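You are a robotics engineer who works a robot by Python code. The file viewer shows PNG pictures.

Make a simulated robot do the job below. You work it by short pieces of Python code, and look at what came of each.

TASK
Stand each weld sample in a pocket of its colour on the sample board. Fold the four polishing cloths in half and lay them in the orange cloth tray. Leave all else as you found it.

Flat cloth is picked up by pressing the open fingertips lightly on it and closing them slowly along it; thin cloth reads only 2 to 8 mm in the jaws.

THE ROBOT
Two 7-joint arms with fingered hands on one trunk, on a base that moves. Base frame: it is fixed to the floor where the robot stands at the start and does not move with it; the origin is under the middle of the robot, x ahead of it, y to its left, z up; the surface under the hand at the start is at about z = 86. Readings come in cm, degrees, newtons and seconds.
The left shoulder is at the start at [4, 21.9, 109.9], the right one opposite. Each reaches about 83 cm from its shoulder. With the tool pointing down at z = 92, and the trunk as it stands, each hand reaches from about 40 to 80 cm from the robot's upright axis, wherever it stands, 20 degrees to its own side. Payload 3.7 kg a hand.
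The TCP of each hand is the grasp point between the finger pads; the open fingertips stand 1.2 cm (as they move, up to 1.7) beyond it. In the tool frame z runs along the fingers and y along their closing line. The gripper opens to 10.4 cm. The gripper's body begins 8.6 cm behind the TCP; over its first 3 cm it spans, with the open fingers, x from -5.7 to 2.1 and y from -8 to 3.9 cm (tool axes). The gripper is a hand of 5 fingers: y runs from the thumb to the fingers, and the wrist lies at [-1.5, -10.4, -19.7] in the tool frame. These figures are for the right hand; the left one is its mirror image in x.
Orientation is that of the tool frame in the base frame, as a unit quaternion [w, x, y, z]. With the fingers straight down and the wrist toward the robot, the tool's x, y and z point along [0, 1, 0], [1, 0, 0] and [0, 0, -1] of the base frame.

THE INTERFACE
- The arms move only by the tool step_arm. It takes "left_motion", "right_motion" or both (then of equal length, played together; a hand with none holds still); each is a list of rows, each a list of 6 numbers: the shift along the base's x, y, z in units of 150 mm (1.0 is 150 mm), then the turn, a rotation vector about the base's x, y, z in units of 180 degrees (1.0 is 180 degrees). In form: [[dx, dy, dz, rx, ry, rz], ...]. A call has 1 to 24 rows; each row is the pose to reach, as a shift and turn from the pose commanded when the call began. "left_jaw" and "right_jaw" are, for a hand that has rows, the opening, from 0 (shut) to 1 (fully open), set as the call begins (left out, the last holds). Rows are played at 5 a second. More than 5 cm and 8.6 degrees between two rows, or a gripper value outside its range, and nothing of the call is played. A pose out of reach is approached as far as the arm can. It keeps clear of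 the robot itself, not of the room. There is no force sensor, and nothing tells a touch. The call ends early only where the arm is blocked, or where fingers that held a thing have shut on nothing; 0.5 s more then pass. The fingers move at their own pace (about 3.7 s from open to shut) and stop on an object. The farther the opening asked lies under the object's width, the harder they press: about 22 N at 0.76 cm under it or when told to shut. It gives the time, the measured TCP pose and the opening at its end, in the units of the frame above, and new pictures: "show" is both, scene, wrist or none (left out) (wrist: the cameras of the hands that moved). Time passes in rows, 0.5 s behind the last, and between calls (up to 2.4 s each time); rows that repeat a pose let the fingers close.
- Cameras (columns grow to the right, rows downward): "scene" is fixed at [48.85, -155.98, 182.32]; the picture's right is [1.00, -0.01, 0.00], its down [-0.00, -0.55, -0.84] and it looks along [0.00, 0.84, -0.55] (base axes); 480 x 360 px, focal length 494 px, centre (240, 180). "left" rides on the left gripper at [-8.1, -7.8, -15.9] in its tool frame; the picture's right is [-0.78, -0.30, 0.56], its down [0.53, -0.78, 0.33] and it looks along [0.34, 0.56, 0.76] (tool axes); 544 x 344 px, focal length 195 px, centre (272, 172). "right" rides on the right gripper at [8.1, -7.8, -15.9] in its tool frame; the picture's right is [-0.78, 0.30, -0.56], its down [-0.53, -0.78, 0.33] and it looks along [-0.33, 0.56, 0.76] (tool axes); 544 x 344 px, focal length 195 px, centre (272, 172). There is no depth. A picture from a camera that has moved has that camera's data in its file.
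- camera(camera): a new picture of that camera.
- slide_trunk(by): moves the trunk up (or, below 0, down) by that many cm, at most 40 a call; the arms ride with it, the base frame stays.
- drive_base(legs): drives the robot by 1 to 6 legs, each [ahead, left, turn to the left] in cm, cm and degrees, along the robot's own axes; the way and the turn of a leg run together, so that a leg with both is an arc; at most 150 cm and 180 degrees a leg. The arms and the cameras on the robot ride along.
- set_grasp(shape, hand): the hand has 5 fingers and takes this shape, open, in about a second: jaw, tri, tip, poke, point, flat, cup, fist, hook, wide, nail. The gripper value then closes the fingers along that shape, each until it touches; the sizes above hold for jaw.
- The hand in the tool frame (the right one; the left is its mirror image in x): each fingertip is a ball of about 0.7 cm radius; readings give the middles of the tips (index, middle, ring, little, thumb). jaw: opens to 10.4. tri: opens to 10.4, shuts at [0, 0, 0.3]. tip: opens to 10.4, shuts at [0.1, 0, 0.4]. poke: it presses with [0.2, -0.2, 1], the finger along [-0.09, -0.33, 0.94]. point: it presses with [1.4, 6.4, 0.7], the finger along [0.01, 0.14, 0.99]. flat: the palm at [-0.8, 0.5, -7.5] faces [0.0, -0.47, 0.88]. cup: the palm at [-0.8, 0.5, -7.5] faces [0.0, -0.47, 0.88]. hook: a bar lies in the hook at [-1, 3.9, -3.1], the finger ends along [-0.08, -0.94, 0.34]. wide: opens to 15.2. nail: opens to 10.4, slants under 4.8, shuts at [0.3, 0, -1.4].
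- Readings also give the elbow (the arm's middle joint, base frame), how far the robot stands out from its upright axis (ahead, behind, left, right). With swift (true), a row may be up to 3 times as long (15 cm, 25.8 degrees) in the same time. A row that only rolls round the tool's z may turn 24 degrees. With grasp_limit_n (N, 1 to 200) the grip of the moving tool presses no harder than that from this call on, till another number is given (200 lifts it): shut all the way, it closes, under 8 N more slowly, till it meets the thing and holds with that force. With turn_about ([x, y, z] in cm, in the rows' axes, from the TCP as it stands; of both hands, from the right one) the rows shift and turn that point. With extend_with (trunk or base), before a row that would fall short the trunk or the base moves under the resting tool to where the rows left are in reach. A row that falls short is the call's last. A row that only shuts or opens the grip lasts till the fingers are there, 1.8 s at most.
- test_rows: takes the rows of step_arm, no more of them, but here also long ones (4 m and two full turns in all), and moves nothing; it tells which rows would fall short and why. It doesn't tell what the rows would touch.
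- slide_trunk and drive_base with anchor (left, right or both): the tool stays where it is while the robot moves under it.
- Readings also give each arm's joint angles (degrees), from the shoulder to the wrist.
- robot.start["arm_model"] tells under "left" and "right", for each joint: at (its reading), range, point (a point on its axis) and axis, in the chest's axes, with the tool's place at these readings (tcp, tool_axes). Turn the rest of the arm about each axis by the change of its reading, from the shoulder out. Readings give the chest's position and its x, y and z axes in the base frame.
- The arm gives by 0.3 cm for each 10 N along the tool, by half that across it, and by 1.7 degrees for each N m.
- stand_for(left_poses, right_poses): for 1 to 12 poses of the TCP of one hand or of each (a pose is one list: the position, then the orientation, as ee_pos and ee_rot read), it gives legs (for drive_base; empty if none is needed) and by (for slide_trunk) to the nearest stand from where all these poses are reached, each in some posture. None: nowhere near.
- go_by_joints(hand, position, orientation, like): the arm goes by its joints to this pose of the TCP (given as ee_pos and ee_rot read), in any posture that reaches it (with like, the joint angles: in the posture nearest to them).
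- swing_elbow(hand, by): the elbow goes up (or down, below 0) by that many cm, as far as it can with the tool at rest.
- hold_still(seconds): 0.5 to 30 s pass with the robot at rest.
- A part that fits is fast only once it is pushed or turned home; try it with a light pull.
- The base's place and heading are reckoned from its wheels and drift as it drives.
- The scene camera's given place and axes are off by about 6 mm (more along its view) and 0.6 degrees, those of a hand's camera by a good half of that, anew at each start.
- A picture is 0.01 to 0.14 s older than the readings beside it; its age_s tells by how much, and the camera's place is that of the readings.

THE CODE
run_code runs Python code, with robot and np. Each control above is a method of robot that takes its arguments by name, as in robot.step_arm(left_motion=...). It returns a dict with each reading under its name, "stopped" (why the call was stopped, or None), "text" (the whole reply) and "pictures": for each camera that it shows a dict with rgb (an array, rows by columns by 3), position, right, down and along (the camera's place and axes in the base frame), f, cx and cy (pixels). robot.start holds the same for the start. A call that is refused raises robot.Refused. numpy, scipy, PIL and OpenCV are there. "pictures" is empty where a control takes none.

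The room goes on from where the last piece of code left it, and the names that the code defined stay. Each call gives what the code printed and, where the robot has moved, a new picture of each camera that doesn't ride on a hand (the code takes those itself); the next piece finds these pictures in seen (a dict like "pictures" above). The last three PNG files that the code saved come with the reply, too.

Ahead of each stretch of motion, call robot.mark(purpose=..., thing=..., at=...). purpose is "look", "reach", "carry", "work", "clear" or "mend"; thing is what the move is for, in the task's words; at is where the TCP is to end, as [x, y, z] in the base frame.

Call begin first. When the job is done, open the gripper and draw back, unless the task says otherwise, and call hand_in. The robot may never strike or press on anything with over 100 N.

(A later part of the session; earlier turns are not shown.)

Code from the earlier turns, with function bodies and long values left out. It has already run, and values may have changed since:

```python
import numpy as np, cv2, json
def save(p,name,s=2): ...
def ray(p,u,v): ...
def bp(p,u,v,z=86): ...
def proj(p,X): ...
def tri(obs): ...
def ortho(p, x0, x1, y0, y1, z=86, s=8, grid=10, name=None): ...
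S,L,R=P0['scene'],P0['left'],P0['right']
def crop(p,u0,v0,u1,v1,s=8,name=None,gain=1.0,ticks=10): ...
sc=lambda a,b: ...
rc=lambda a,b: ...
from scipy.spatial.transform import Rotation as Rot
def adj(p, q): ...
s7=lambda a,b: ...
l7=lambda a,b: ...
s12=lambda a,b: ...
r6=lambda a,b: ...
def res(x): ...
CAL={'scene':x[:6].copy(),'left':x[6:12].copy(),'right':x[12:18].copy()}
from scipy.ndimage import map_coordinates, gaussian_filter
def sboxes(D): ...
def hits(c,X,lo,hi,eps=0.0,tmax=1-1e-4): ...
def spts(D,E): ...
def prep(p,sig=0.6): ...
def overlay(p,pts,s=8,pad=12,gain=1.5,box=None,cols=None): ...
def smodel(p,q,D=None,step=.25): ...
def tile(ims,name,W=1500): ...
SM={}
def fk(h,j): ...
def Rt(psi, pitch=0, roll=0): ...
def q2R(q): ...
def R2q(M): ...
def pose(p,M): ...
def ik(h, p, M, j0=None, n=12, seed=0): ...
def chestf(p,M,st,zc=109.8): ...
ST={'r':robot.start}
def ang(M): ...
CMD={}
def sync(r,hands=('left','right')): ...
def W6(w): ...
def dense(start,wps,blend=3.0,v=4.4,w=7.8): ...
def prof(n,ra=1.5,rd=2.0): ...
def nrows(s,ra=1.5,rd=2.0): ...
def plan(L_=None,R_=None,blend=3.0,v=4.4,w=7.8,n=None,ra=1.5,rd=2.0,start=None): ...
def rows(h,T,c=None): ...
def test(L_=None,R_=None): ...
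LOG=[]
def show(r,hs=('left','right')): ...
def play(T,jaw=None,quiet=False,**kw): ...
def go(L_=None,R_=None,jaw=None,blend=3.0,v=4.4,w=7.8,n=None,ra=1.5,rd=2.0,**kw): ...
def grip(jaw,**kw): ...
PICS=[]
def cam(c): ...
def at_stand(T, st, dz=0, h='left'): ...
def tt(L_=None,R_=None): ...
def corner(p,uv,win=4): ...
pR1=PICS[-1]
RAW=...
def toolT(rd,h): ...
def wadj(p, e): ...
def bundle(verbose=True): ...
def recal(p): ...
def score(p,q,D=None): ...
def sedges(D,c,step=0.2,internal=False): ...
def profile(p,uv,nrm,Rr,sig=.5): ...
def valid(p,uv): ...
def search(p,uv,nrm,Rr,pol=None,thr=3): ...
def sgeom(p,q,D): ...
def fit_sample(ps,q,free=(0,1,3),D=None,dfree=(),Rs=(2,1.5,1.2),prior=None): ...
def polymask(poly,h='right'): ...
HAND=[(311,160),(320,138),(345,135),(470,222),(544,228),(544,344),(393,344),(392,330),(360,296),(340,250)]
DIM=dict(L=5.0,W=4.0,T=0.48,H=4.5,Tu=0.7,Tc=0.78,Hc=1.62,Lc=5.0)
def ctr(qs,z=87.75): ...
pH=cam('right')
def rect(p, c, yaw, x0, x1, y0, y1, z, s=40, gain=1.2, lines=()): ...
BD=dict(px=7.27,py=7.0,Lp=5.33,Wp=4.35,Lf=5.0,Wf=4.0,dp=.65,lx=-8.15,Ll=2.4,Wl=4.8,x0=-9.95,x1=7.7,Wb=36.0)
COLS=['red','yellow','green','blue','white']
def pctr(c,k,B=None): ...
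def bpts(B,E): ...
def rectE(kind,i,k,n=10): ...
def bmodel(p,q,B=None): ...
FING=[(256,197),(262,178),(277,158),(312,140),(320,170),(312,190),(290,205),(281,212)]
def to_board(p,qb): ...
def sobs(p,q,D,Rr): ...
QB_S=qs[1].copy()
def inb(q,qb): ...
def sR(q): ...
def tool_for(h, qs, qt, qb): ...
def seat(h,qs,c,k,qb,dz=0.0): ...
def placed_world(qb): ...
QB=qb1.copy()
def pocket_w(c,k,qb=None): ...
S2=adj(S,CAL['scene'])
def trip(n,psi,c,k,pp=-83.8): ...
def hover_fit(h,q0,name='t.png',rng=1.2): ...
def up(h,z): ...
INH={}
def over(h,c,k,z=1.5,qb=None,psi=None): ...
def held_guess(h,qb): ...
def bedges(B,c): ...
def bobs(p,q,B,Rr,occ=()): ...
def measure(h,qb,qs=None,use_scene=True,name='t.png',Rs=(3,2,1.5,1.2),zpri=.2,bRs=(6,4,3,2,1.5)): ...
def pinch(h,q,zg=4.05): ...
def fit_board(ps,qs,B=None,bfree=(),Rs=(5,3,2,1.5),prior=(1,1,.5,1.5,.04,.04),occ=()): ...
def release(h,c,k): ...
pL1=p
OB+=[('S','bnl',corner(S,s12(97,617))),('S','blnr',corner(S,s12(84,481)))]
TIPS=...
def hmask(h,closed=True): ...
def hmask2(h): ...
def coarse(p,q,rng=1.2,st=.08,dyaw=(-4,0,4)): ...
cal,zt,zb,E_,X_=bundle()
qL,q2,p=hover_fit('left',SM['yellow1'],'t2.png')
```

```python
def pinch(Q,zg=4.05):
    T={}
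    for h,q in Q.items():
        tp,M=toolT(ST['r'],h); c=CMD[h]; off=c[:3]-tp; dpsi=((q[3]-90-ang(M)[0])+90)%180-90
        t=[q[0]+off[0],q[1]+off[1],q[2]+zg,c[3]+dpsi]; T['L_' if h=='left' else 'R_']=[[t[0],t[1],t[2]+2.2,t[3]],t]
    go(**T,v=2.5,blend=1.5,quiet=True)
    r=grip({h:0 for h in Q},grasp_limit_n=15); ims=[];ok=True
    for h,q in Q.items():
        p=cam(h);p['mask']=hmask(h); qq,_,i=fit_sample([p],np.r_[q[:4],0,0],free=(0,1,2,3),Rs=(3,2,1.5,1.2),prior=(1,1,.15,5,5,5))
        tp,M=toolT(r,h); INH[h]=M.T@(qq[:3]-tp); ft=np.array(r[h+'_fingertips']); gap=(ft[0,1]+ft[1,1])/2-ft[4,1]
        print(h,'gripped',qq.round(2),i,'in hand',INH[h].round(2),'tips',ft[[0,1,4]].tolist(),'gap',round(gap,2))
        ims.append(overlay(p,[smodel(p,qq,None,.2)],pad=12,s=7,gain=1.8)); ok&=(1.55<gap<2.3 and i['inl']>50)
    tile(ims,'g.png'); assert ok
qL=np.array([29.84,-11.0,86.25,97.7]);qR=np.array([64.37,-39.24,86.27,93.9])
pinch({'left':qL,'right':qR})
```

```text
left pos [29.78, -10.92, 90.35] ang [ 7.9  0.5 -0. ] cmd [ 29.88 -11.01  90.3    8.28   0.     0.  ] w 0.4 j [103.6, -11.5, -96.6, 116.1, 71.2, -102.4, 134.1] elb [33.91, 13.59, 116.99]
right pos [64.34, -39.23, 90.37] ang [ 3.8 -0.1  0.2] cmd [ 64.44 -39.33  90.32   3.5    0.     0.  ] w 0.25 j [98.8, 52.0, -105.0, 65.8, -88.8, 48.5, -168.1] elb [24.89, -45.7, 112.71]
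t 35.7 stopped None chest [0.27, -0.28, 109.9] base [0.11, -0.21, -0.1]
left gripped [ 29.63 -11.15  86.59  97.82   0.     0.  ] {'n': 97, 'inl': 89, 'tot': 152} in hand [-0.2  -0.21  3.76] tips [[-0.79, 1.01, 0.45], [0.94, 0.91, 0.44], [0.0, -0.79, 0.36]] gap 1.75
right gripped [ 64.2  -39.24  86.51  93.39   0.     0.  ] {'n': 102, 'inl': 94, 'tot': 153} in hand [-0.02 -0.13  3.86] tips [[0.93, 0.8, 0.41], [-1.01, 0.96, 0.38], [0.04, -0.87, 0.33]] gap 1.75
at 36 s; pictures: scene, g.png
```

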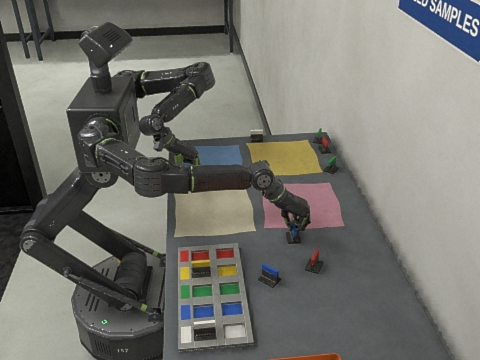

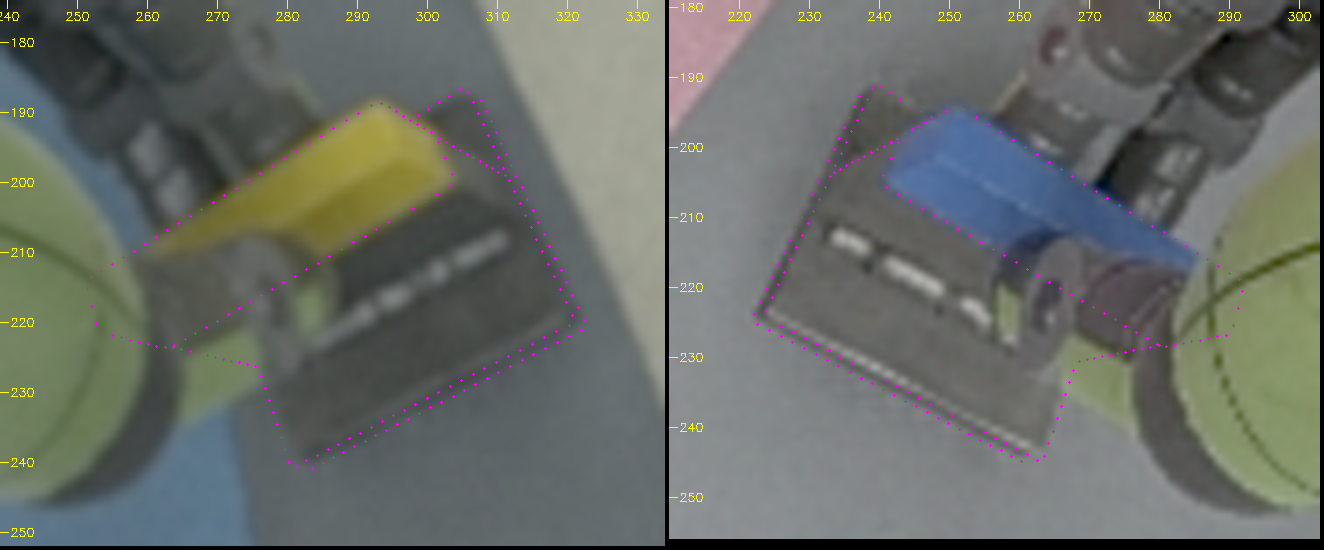

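```python
for i,p in enumerate(PICS): print(i,p['name'],p['rd']['time'],p['position'].round(0))
```

```text
0 right 4.6 [ 51.  -1. 111.]
1 right 7.8 [ 51.  -1. 106.]
2 right 11.8 [ 45. -47. 109.]
3 scene 11.8 [  49. -156.  183.]
4 right 13.4 [ 45. -46. 107.]
5 scene 13.4 [  49. -156.  183.]
6 right 16.9 [ 58. -33. 110.]
7 right 20.2 [ 59. -33. 106.]
8 right 20.2 [ 59. -33. 106.]
9 right 23.1 [ 47. -67. 109.]
10 scene 23.1 [  49. -156.  183.]
11 right 23.1 [ 47. -67. 109.]
12 scene 23.1 [  49. -156.  183.]
13 right 24.6 [ 47. -67. 106.]
14 scene 24.6 [  49. -156.  183.]
15 right 30.6 [ 56. -32. 110.]
16 left 30.6 [ 23. -19. 110.]
17 left 30.6 [ 23. -20. 110.]
18 left 30.6 [ 23. -19. 110.]
19 left 35.7 [ 23. -20. 106.]
20 right 35.7 [ 56. -32. 106.]
at 36 s; pictures: none, as the robot has not moved
```

```python
pW2=[p for p in PICS if p['name']=='right' and abs(p['rd']['time']-16.9)<.2][0]
pW3=[p for p in PICS if p['name']=='right' and abs(p['rd']['time']-23.1)<.2][0]
tile([crop(pW2,310,45,430,190,6,gain=1.3),crop(pH,200,0,350,100,5,gain=1.3),crop(pW3,30,0,340,180,4,gain=1.3)],'t.png')
```

```text
at 36 s; pictures: t.png
```

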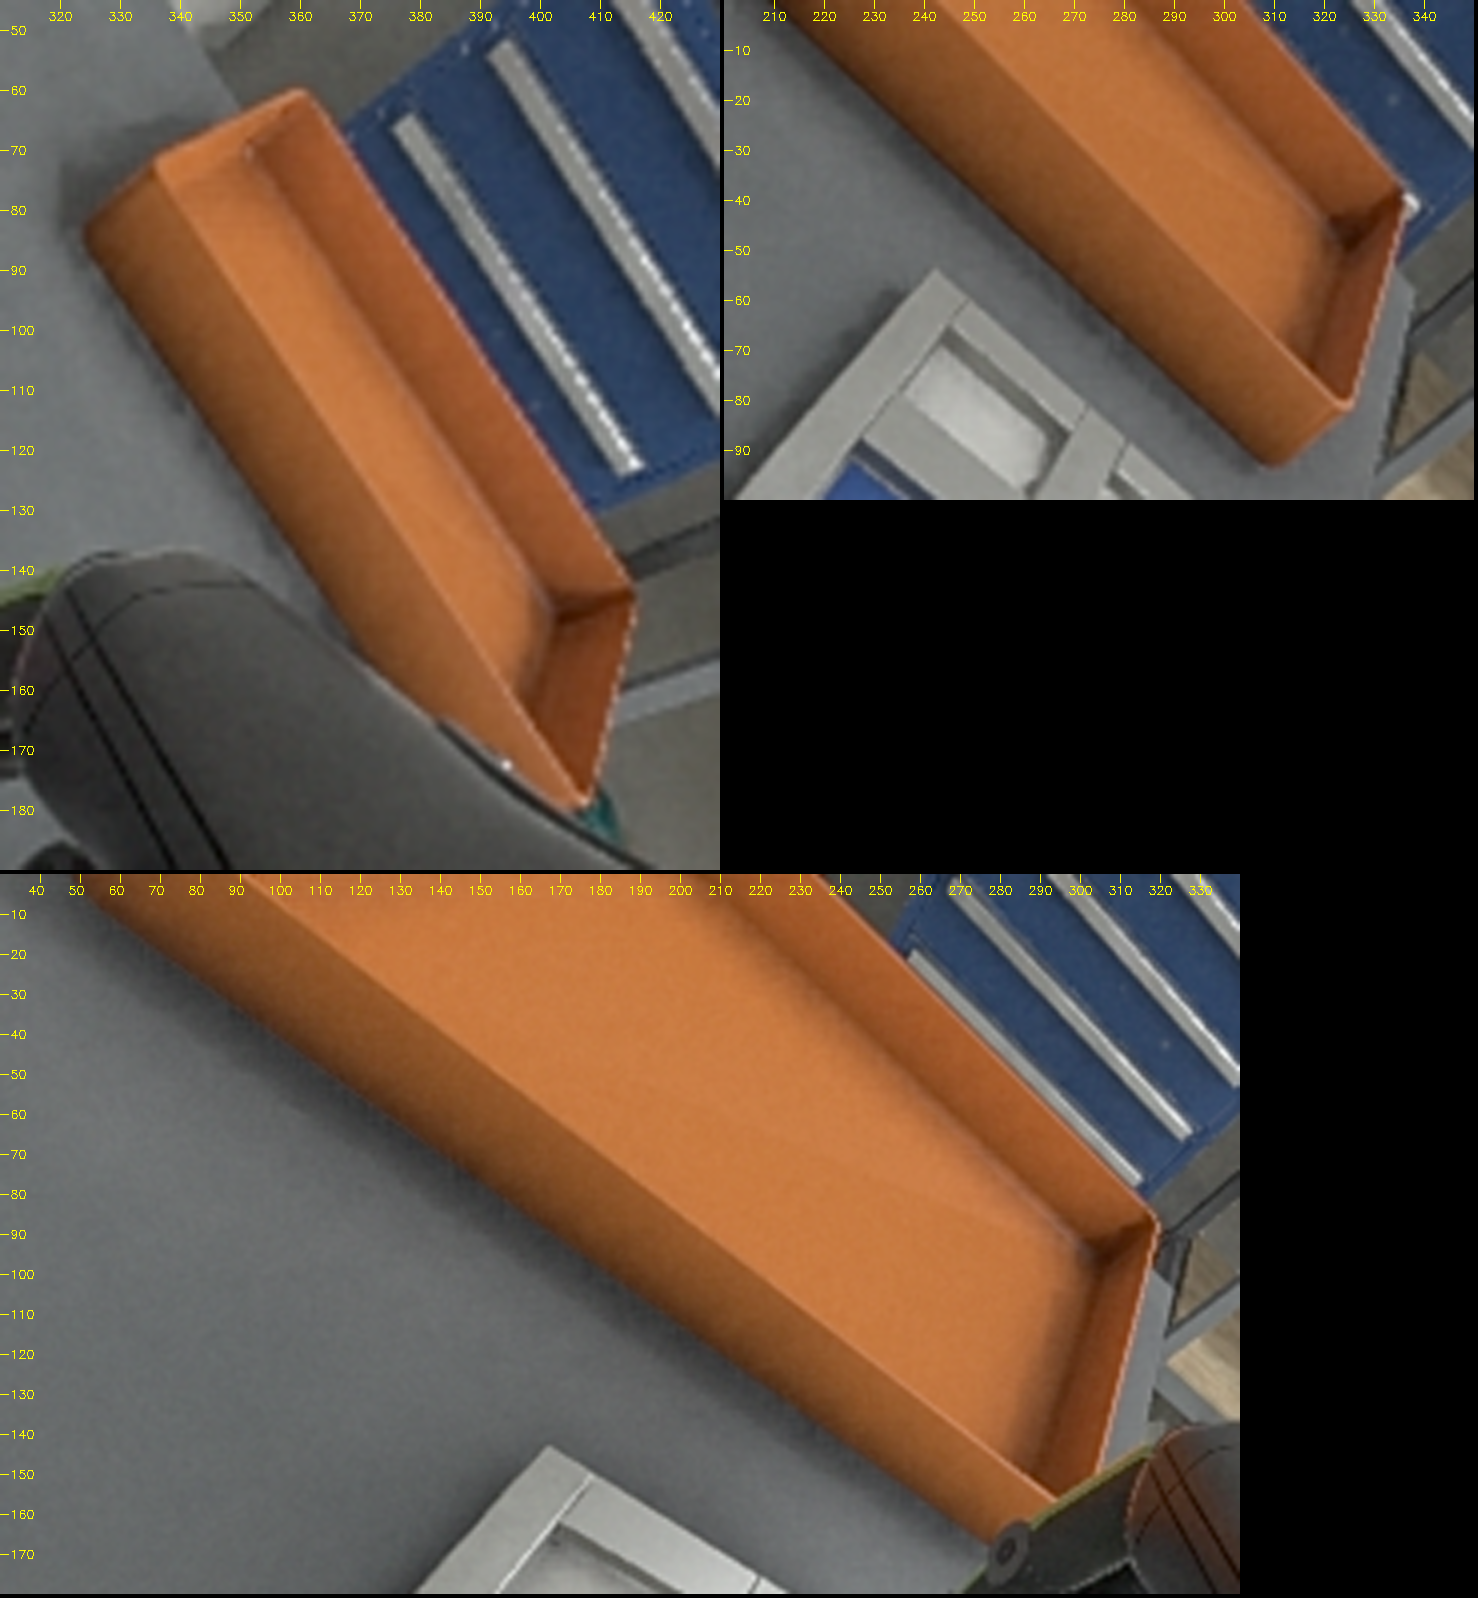

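```python
a=lambda x,y:(310+x/6,45+y/6); b=lambda x,y:(200+(x-724)/5,y/5); c=lambda x,y:(30+x/4,(y-874)/4)
p1=recal(pR1)
print('rim near-left',tri([(pW2,*a(588,812)),(pH,*b(1352,410)),(p1,280+657/8,330/8)]))
print('rim near-right',tri([(pW2,*a(637,592)),(pH,*b(1405,192)),(pW3,*c(1162,1215)),(p1,280+668/8,155/8)]))
print('rim far-left',tri([(pW2,*a(153,160)),(S2,*sc(1338,1143))]))
for z in(91,91.5): print(z,'rim',[bp(pW2,*a(*q),z).round(1) for q in[(588,812),(637,592),(302,86),(153,160)]])
print('foot',bp(pW2,*a(80,235),86.15).round(1),bp(pH,*b(1272,470),86.15).round(1),'floor corners',bp(pW2,*a(555,622),86.5).round(1),bp(pW2,*a(250,150),86.5).round(1),bp(pW3,*c(1097,1263),86.5).round(1))
print('table corner',bp(pW3,*c(1172,1283),86.15).round(1),bp(pW2,*a(238,103),86.15).round(1))
```

```text
rim near-left (array([ 36.82006275, -87.88654037,  90.90418838]), [0.34, 0.34, 0.06])
rim near-right (array([  39.42035523, -111.25306615,   90.6276315 ]), [0.26, 0.17, 0.15, 0.09])
rim far-left (array([ 69.92313411, -84.44228261,  90.69756785]), [0.32, 0.32])
91 rim [array([ 37.2, -86.7,  91. ]), array([  39.9, -108.9,   91. ]), array([  72.6, -105.4,   91. ]), array([ 70.1, -83.9,  91. ])]
91.5 rim [array([ 37.7, -85.3,  91.5]), array([  40.3, -106.9,   91.5]), array([  72.3, -103.5,   91.5]), array([ 69.8, -82.5,  91.5])]
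foot [ 70.2 -85.4  86.2] [ 37.1 -89.4  86.2] floor corners [  39.7 -109.9   86.5] [  72.3 -108.1   86.5] [  40.1 -110.6   86.5]
table corner [  34.9 -116.5   86.2] [  75.6 -111.6   86.2]
at 36 s; pictures: none, as the robot has not moved
```

```python
def leg(frm,to):
    th=np.radians(to[2]-frm[2]); d=Rot.from_euler('z',-frm[2],degrees=True).apply([to[0]-frm[0],to[1]-frm[1],0])[:2]
    if abs(th)>1e-3: d=np.linalg.solve(np.array([[np.sin(th),-(1-np.cos(th))],[1-np.cos(th),np.sin(th)]])/th,d)
    return [round(float(d[0]),2),round(float(d[1]),2),round(float(np.degrees(th)),2)]
def after(r):
    ST['r']=r; LOG.append(r); sync(r); show(r); print(r['trunk travel left (down, up)'],r['stands out'])
robot.mark(purpose='carry',thing='yellow and blue weld samples',at=[45.0,-54.8,91.2])
r=robot.slide_trunk(by=10); after(r)
T=plan([[40.6,-2.1,99.5,-49]],[[56,-35,99.5,-49]]); print(tt(T['left'],T['right']))
r=play(T)
b0=r['robot x, y, heading']; legs=[leg(b0,[1.2,-7,b0[2]]),leg([1.2,-7,b0[2]],[14,-27,-35])];print(legs)
r=robot.drive_base(legs=legs); after(r)
```

```text
left pos [29.8, -10.94, 100.37] ang [7.9 0.4 0.1] cmd [ 2.9800e+01 -1.0940e+01  1.0037e+02  7.8700e+00  4.1000e-01  5.0000e-02] w 0.4 j [103.5, -11.6, -96.5, 116.2, 71.3, -102.5, 134.3] elb [33.91, 13.59, 126.99]
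right pos [64.4, -39.32, 100.36] ang [ 3.8 -0.2  0.3] cmd [ 64.4  -39.32 100.36   3.81  -0.23   0.25] w 0.29 j [99.3, 52.0, -105.8, 65.9, -88.4, 48.2, -168.1] elb [24.91, -45.7, 122.9]
t 37.4 stopped None chest [0.39, -0.31, 119.99] base [0.11, -0.21, -0.1]
[-43.7, 3.5] [69.0, 32.0, 28.0, 53.0]
every row is in reach
left pos [40.58, -2.16, 99.58] ang [-48.7  -0.2  -0.2] cmd [ 40.6  -2.1  99.5 -49.    0.    0. ] w 0.4 j [97.5, 29.6, -99.0, 119.9, 64.7, -55.9, 51.5] elb [32.41, 35.92, 123.39]
right pos [55.92, -34.93, 99.63] ang [-48.5   0.3  -0.1] cmd [ 56.  -35.   99.5 -49.    0.    0. ] w 0.29 j [106.0, 51.2, -113.3, 95.9, -119.0, 81.1, -82.7] elb [24.71, -45.51, 125.1]
t 39.9 stopped None chest [0.38, -0.15, 119.92] base [0.11, -0.21, -0.1]
[[1.1, -6.79, 0.0], [18.52, -15.45, -34.9]]
left pos [46.38, -51.44, 99.6] ang [-83.2  -0.   -0.3] cmd [ 4.638e+01 -5.144e+01  9.960e+01 -8.323e+01 -2.000e-02 -3.400e-01] w 0.4 j [97.4, 29.8, -99.0, 120.0, 64.5, -55.8, 51.5] elb [61.21, -15.39, 123.3]
right pos [40.31, -87.15, 99.59] ang [-83.7   0.1  -0.2] cmd [ 40.31 -87.15  99.59 -83.69   0.1   -0.24] w 0.29 j [105.9, 51.1, -113.2, 95.6, -118.8, 81.4, -82.5] elb [8.67, -78.1, 125.1]
t 43.2 stopped None chest [14.37, -26.98, 119.9] base [14.08, -26.64, -34.6]
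[-43.7, 3.5] [60.0, 32.0, 42.0, 53.0]
at 43 s; pictures: scene
```

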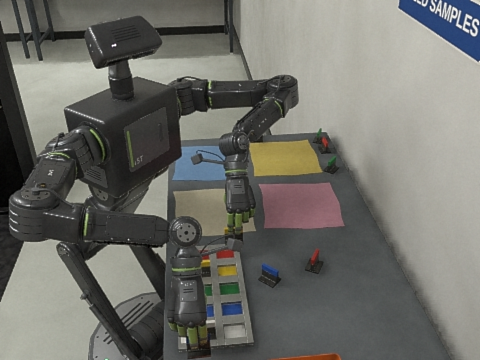

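```python
np.set_printoptions(suppress=True)
def find_board(h,qb,rng=2.0,name='t.png',held=True):
    p=cam(h);p['mask']=hmask2(h); occ=placed_world(qb)
    if held: g=held_guess(h,qb); occ=occ+[np.r_[sR(qb)@g[:3]+qb[:3],qb[3]+g[3],0,0]]
    best=None
    for dx in np.arange(-rng,rng+.01,1.):
        for dy in np.arange(-rng,rng+.01,1.):
            q=qb+[dx,dy,0,0,0,0]; o=bobs(p,q,BD,5,occ); s=o[4].sum()
            if best is None or s>best[0]: best=(s,q)
    (q,),_,i=fit_board([p],[best[1]],occ=occ,Rs=(6,4,3,2,1.5)); print(h,q.round(2),i)
    return q,p
QB[4:6]=0
qa,pa=find_board('left',QB); qb_,pb_=find_board('right',QB)
tile([overlay(pa,[bmodel(pa,qa)],s=2,box=(0,0,544,344),gain=1.3),overlay(pb_,[bmodel(pb_,qb_)],s=2,box=(0,0,544,344),gain=1.3)],'t.png')
```

```text
left [ 41.83 -62.05  87.75   6.42  -0.17  -0.07] {'n': 582, 'inl': 496, 'tot': 716, 'rms': 0.31}
right [ 42.57 -61.85  87.96   6.58   0.    -0.  ] {'n': 82, 'inl': 78, 'tot': 714, 'rms': 0.24}
at 43 s; pictures: t.png
```

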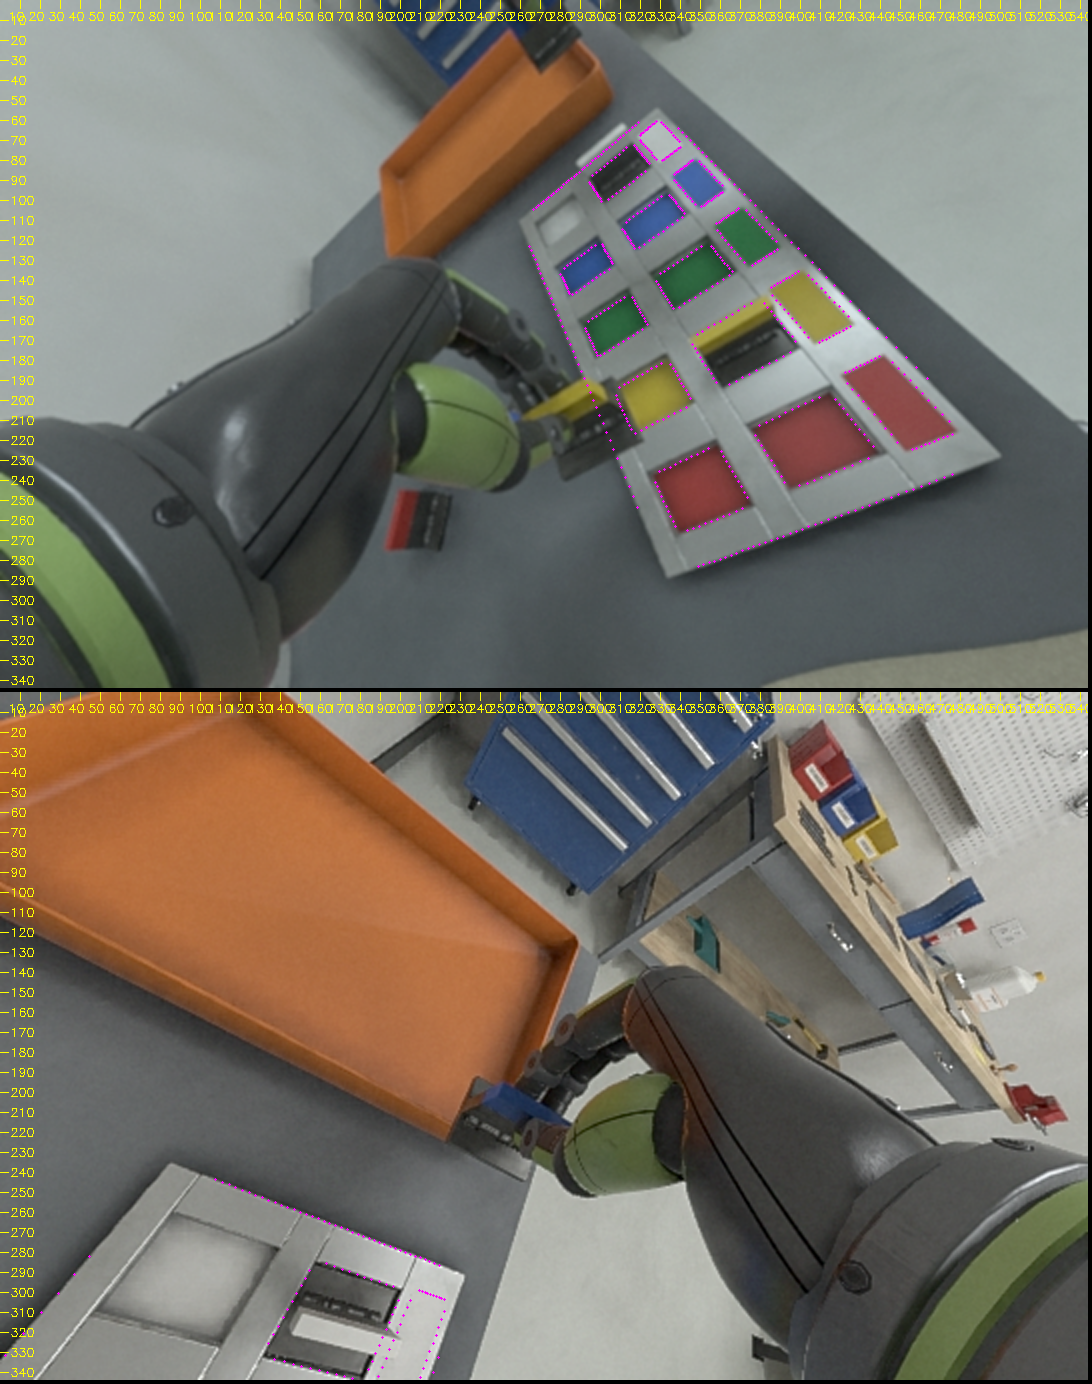

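```python
QBh={'left':qa.copy(),'right':np.array([42.5,-61.9,87.93,6.5,0,0])}
QBh['left'][4:6]=[-.1,0]
o=over('left','yellow',1,qb=QBh['left'])
robot.mark(purpose='carry',thing='yellow weld sample',at=[float(o[0]),float(o[1]),91.0])
r=go(L_=[[o[0],o[1]+.3,o[2]+2.5,o[3],3],o],blend=2,v=3.5)
qb1,q1,q2,p=measure('left',QBh['left']);print(pctr('yellow',1))
```

```text
left pos [44.86, -54.84, 92.93] ang [-83.7   2.9  -0. ] cmd [ 44.86 -54.88  92.92 -83.88   3.     0.  ] w 0.4 j [87.0, 23.4, -102.0, 114.8, 48.2, -53.0, 57.5] elb [60.59, -18.9, 118.0]
t 44.2 stopped None chest [14.38, -26.95, 119.9] base [14.08, -26.64, -34.6]
guess [ 3.75  7.07  1.38 -0.06  0.25  0.07]
board [ 41.69 -62.1   87.8    6.37  -0.25  -0.07] {'n': 517, 'inl': 438, 'tot': 674, 'rms': 0.3}
hand cam [ 3.97  6.93  1.1   0.46  0.24 -0.83] {'n': 101, 'inl': 88, 'tot': 152}
both [ 3.99  6.87  0.93  0.17  0.87 -0.29] {'n': 216, 'inl': 176, 'tot': 300}
[3.60690776 7.         0.        ]
at 44 s; pictures: scene, t.png
```

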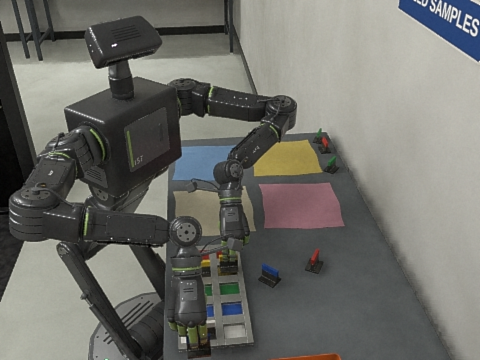

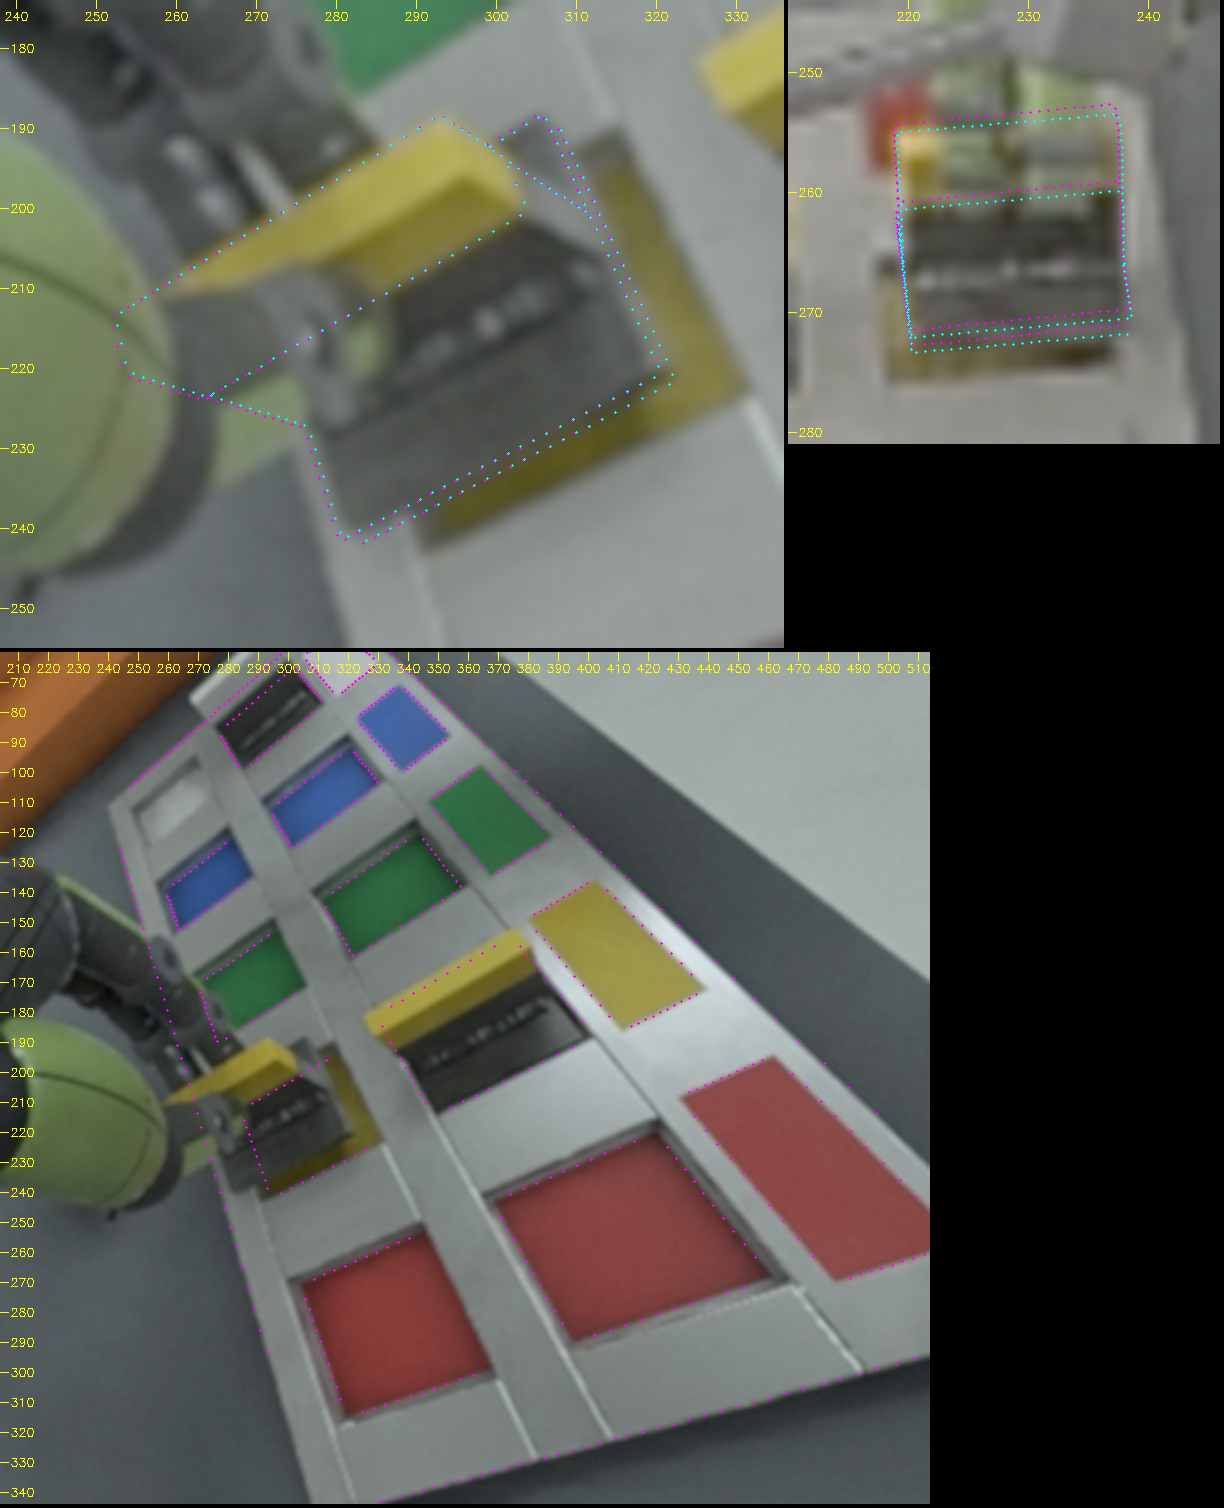

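```python
def check(h,qb,c,k,name='t.png'):
    p=cam(h);p['mask']=hmask2(h); t=np.r_[pctr(c,k)+[0,0,-.8],0,0,0]; occ=placed_world(qb)+[np.r_[sR(qb)@t[:3]+qb[:3],qb[3],0,0]]
    (qb1,),_,ib=fit_board([p],[qb],occ=occ,Rs=(3,2,1.5)); p['mask']=hmask(h); pb=to_board(p,qb1); sb=to_board(cam('scene'),QB_S)
    q1,_,i1=fit_sample([pb],t,free=range(6),Rs=(2,1.5,1.2),prior=(1,1,.2,5,5,5)); print('seated at',q1.round(2),'pocket',t[:3].round(2),i1)
    rim=bpts(BD,rectE(0,COLS.index(c),k,14))
    tile([overlay(pb,[smodel(pb,t,None,.4),rim],pad=12,s=8,gain=1.8),overlay(sb,[smodel(sb,t,None,.4),rim],pad=8,s=12,gain=1.8)],name); return q1
r=seat('left',np.array([3.99,6.88,.97,.3,.5,-.5]),'yellow',1,qb1,dz=-.03)
check('left',qb1,'yellow',1);QBh['left']=qb1.copy()
```

```text
left pos [44.5, -54.73, 91.25] ang [-84.4   3.8  -0.6] cmd [ 44.5  -54.77  91.12 -84.16   3.5   -0.49] w 0.4 j [85.0, 23.7, -103.4, 114.6, 44.7, -50.9, 58.8] elb [60.5, -18.68, 116.89]
t 45.7 stopped None chest [14.37, -26.95, 119.83] base [14.08, -26.64, -34.6]
seated at [ 3.47  7.09 -0.67 -1.38  2.06  2.46] pocket [ 3.61  7.   -0.8 ] {'n': 98, 'inl': 91, 'tot': 152}
at 46 s; pictures: scene, t.png
```

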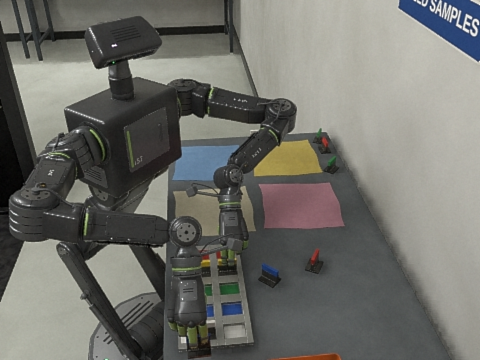

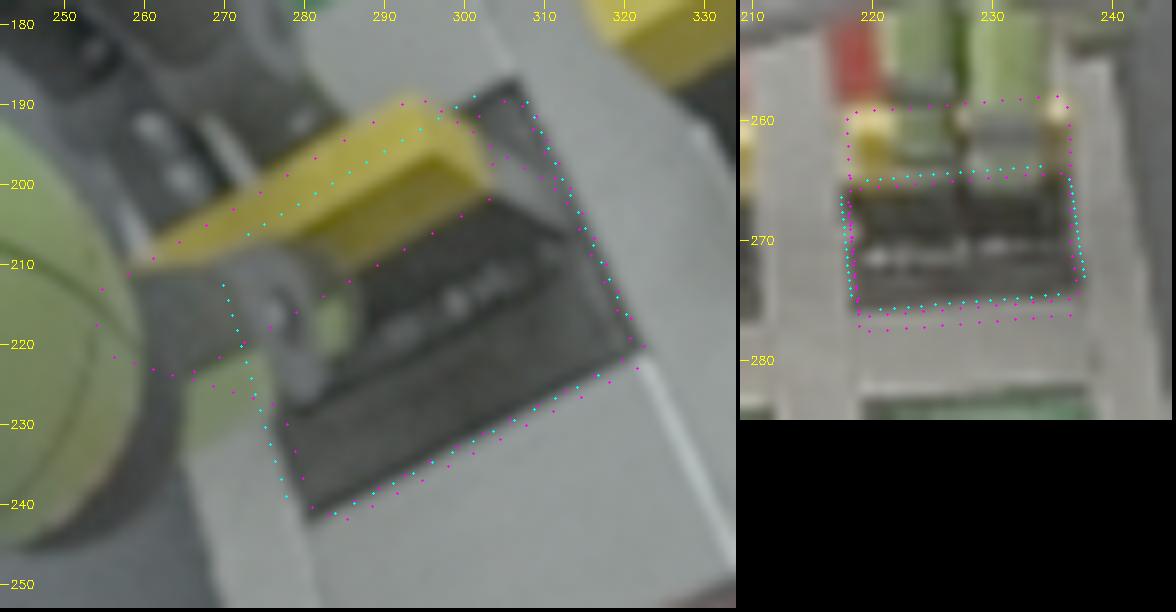

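```python
def tool_bp(p,h,uv,x):
    tp,M=toolT(p['rd'],h); c=M.T@(p['position']-tp); d=M.T@ray(p,*uv); return (c+d*(x-c[0])/d[0]).round(2)
pp=recal(pR1)
print('open 3.9: PIP',[tool_bp(pp,'right',(288,155),x) for x in(1.5,1.8,2.1)],'DIP',tool_bp(pp,'right',(272,171),1.6))
print('closed: PIP',[tool_bp(pH,'right',(282,167.5),x) for x in(1.5,1.8,2.1)],'DIP',tool_bp(pH,'right',(265.5,184),1.6))
print('knuckle',tool_bp(pH,'right',(318,145),2.2))
far=lambda n,psi,pt:[[SM[n][0]-2,SM[n][1],96,psi,pt],[SM[n][0],SM[n][1],90.2,psi,pt],[SM[n][0]-2,SM[n][1],98,psi,pt]]
for n,psi,c,k in [('green2',-36,'green',1),('green1',-19,'green',0),('red1',7,'red',1)]:
    a,b=pocket_w(c,k)[:2]; T=plan([up('left',97.5)]+far(n,psi,15)+[[62,-30,98,-60,3],[a,b,98,-84,3],[a,b,91,-84,3]],v=14,w=25); print(n,len(T['left']),tt(T['left'][:24]))
```

```text
open 3.9: PIP [array([ 1.5 ,  4.76, -2.87]), array([ 1.8 ,  4.21, -3.46]), array([ 2.1 ,  3.65, -4.05])] DIP [ 1.6   3.58 -0.86]
closed: PIP [array([ 1.5 ,  3.35, -2.47]), array([ 1.8 ,  2.86, -3.07]), array([ 2.1 ,  2.37, -3.68])] DIP [ 1.6   2.09 -0.43]
knuckle [ 2.2   2.34 -7.97]
green2 13 every row is in reach
green1 16 every row is in reach
red1 14 left hand would fall short: row 3, 4 (row 3: joint 4 at its end (1 is at the shoulder); short by 1.2 cm and 1.0 degrees; another posture of the arm reaches the last pose; with extend_with the robot looks for a place from which the rows are in reach)
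at 46 s; pictures: scene
```

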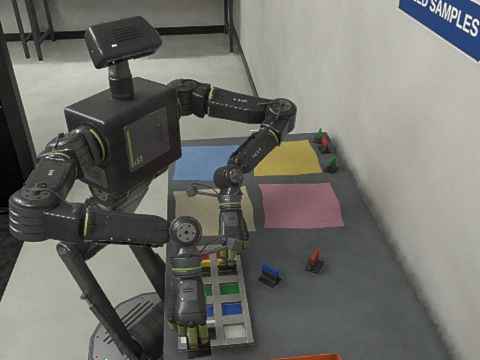

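```python
release('left','yellow',1)
INH['right'][2]=4.05
x,y=SM['green2'][:2]-[.3,.2]
o=over('right','blue',1,qb=QBh['right'])
TL=[up('left',97),[x-6,y-3,97,-38,12],[x-.8,y+.3,94.5,-36,15]]; TR=[[o[0]-.3,o[1]-1,98,o[3],3],o]
T=plan(TL,TR,blend={'left':[2.5,4],'right':3});print(len(T['left']),tt(T['left'],T['right']))
robot.mark(purpose='reach',thing='green weld sample (left); blue weld sample to its pocket (right)',at=[float(x),float(y),90.2])
r=play(T,{'left':.28})
qb1,q1,q2,p=measure('right',QBh['right']);print(pctr('blue',1))
qL,qL2,pL=hover_fit('left',SM['green2'],'t2.png')
```

```text
18 every row is in reach
left pos [80.79, -0.2, 94.51] ang [-36.1  14.8   0.2] cmd [ 80.81  -0.15  94.5  -36.    15.     0.  ] w 2.95 j [100.4, 106.0, -113.5, 92.2, 110.7, -27.6, -30.8] elb [41.89, 18.49, 118.0]
right pos [46.95, -68.51, 93.26] ang [-83.7   3.2  -0.2] cmd [ 46.91 -68.57  93.39 -83.8    3.     0.  ] w 0.32 j [96.4, 26.5, -112.4, 103.3, -120.9, 94.6, -50.8] elb [21.9, -73.7, 122.59]
t 52.0 stopped None chest [14.43, -26.56, 120.0] base [14.08, -26.64, -34.6]
guess [ 3.71 -7.06  1.49 -0.35  0.01  0.05]
board [ 42.4  -61.83  87.7    6.66  -0.01  -0.05] {'n': 164, 'inl': 144, 'tot': 644, 'rms': 0.28}
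hand cam [ 3.8  -7.29  1.34  0.13 -0.64 -2.21] {'n': 93, 'inl': 81, 'tot': 153}
both [ 3.63 -7.27  1.41 -1.58 -0.92  0.67] {'n': 236, 'inl': 197, 'tot': 300}
[ 3.60690776 -7.          0.        ]
fixed z [81.59 -0.3  86.17 54.7 ] {'n': 103, 'inl': 94, 'tot': 151} free z [81.48 -0.28 86.35 54.5 ] {'n': 105, 'inl': 101, 'tot': 151}
at 52 s; pictures: scene, t.png, t2.png
```

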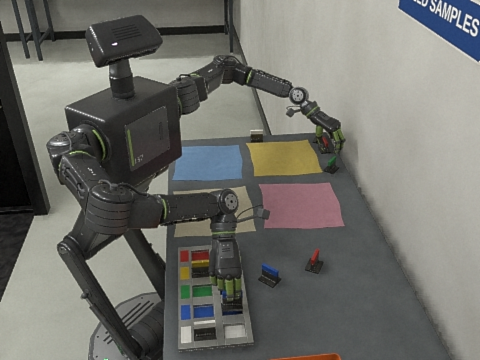

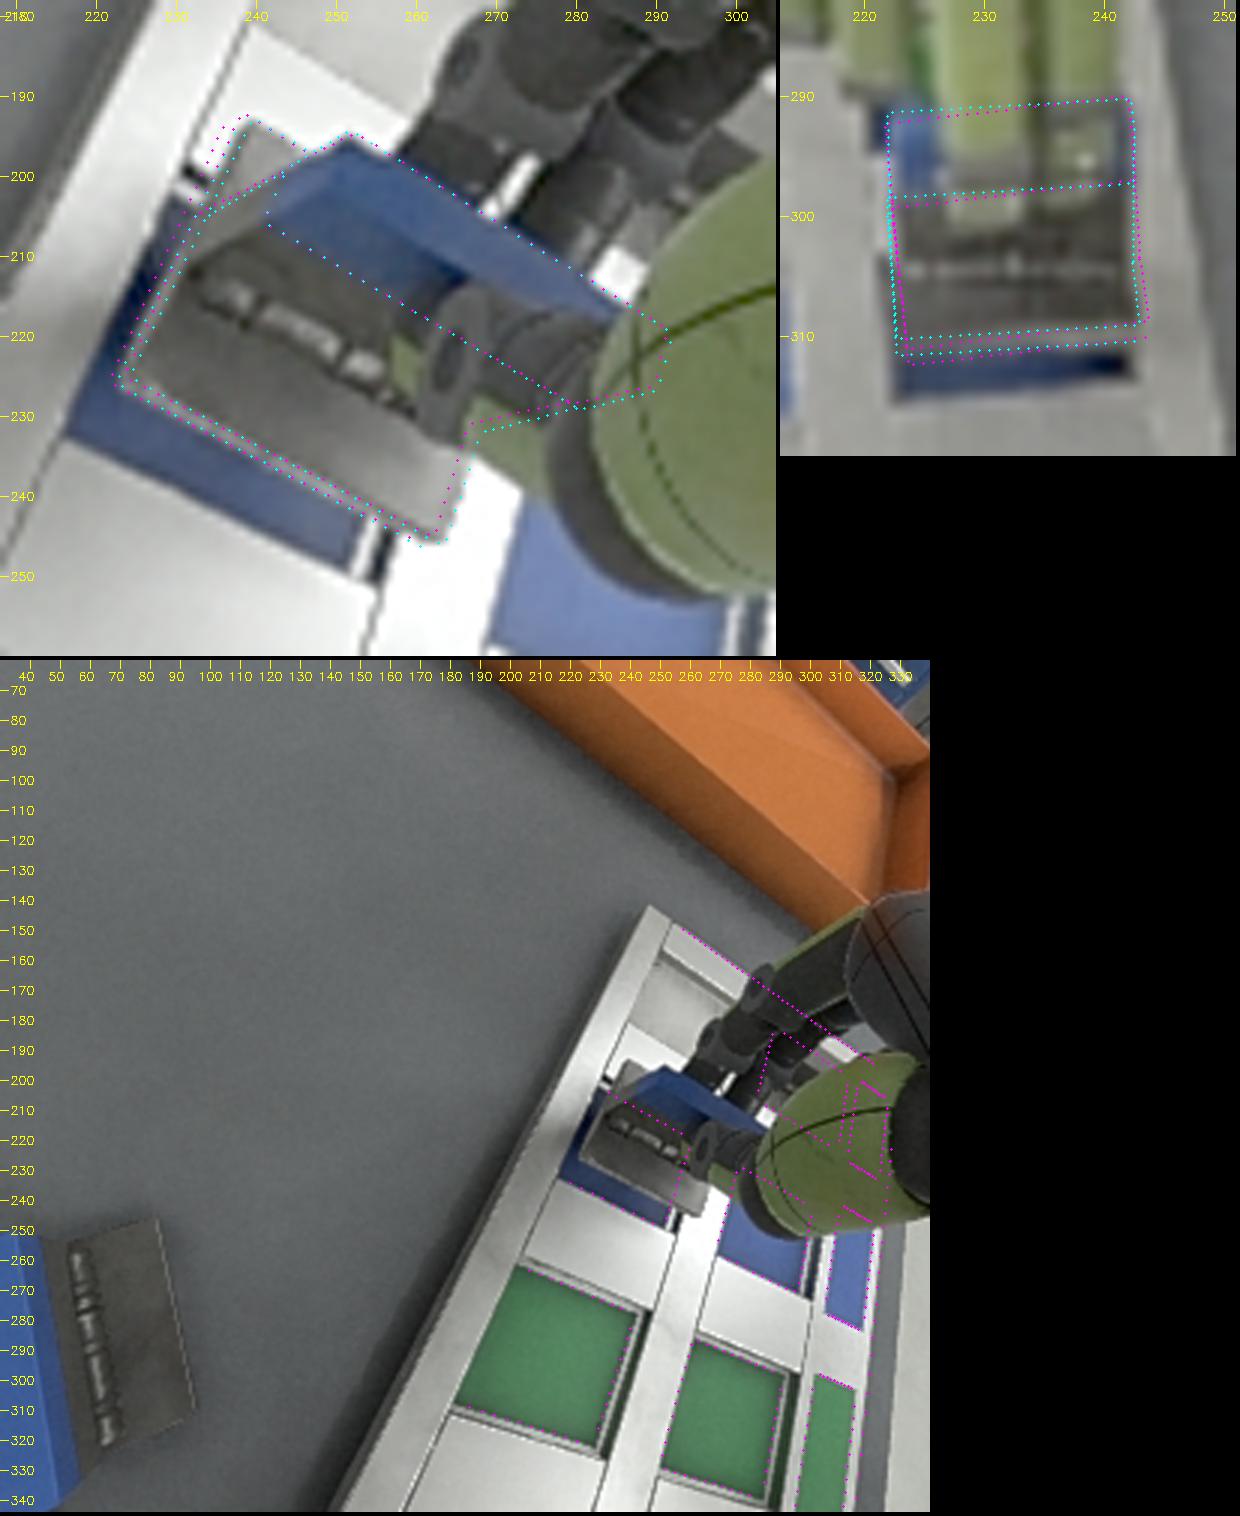

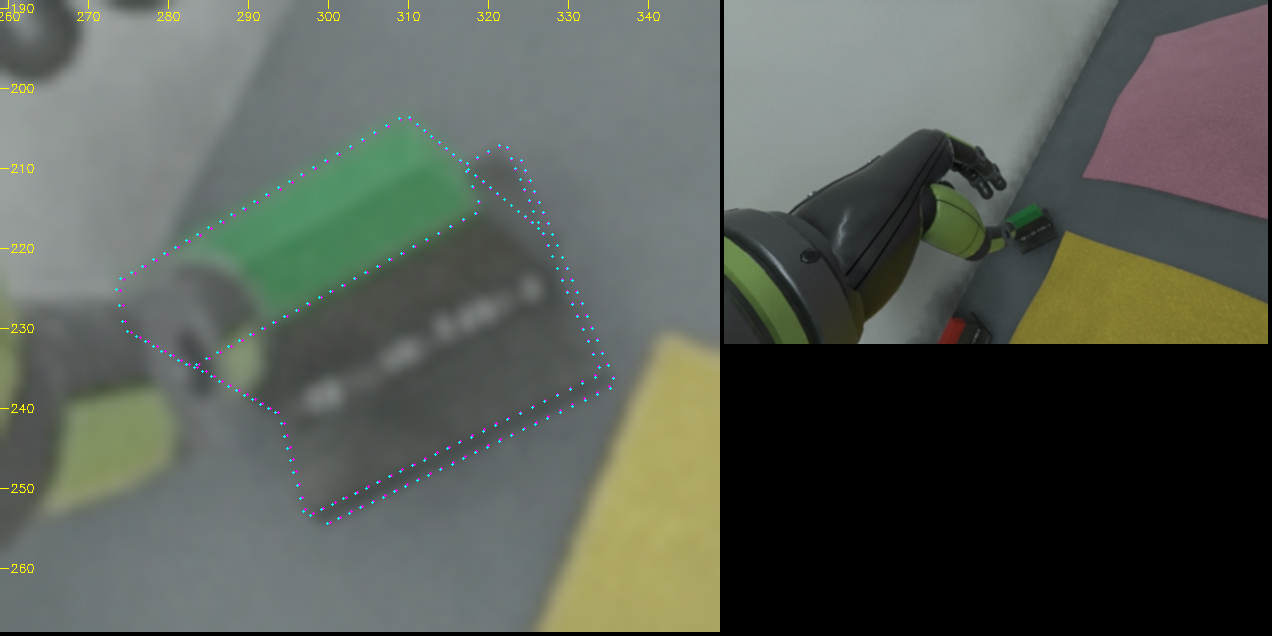

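```python
robot.mark(purpose='carry',thing='blue weld sample',at=[46.9,-68.3,91.1])
r=seat('right',np.array([3.65,-7.27,1.41,-1.4,-.8,.4]),'blue',1,qb1,dz=-.03)
check('right',qb1,'blue',1);QBh['right']=qb1.copy()
ps=PICS[-1]; crop(ps,290,90,370,185,10,'c1.png',1.5)
tp,M=toolT(ST['r'],'left')
for nm,t in dict(midPIP=[1,5.6,-3.6],little=[4.6,3.8,-6.5],ring=[2.8,4.3,-5.5]).items(): w=tp+M@t; print(nm,w.round(1),proj(ps,w).round(1),'table edge',round(86.1+(10.7-w[1])*.107+.3,1))
```

```text
right pos [46.8, -68.41, 91.66] ang [-82.6   2.5   0.6] cmd [ 46.81 -68.36  91.15 -82.42   2.21   0.41] w 0.32 j [94.6, 27.0, -113.1, 103.3, -123.0, 92.1, -50.7] elb [21.7, -73.92, 121.6]
t 53.4 stopped None chest [14.26, -26.44, 120.0] base [14.08, -26.64, -34.6]
seated at [ 3.82 -6.88 -0.22  2.48  0.23 -2.84] pocket [ 3.61 -7.   -0.8 ] {'n': 73, 'inl': 62, 'tot': 154}
midPIP [84.9 -2.  99.5] [343.9 140. ] table edge 87.8
little [ 85.    2.4 101.8] [342.7 128.4] table edge 87.3
ring [ 84.5   0.5 101. ] [342.1 132.9] table edge 87.5
at 53 s; pictures: scene, t.png, c1.png
```

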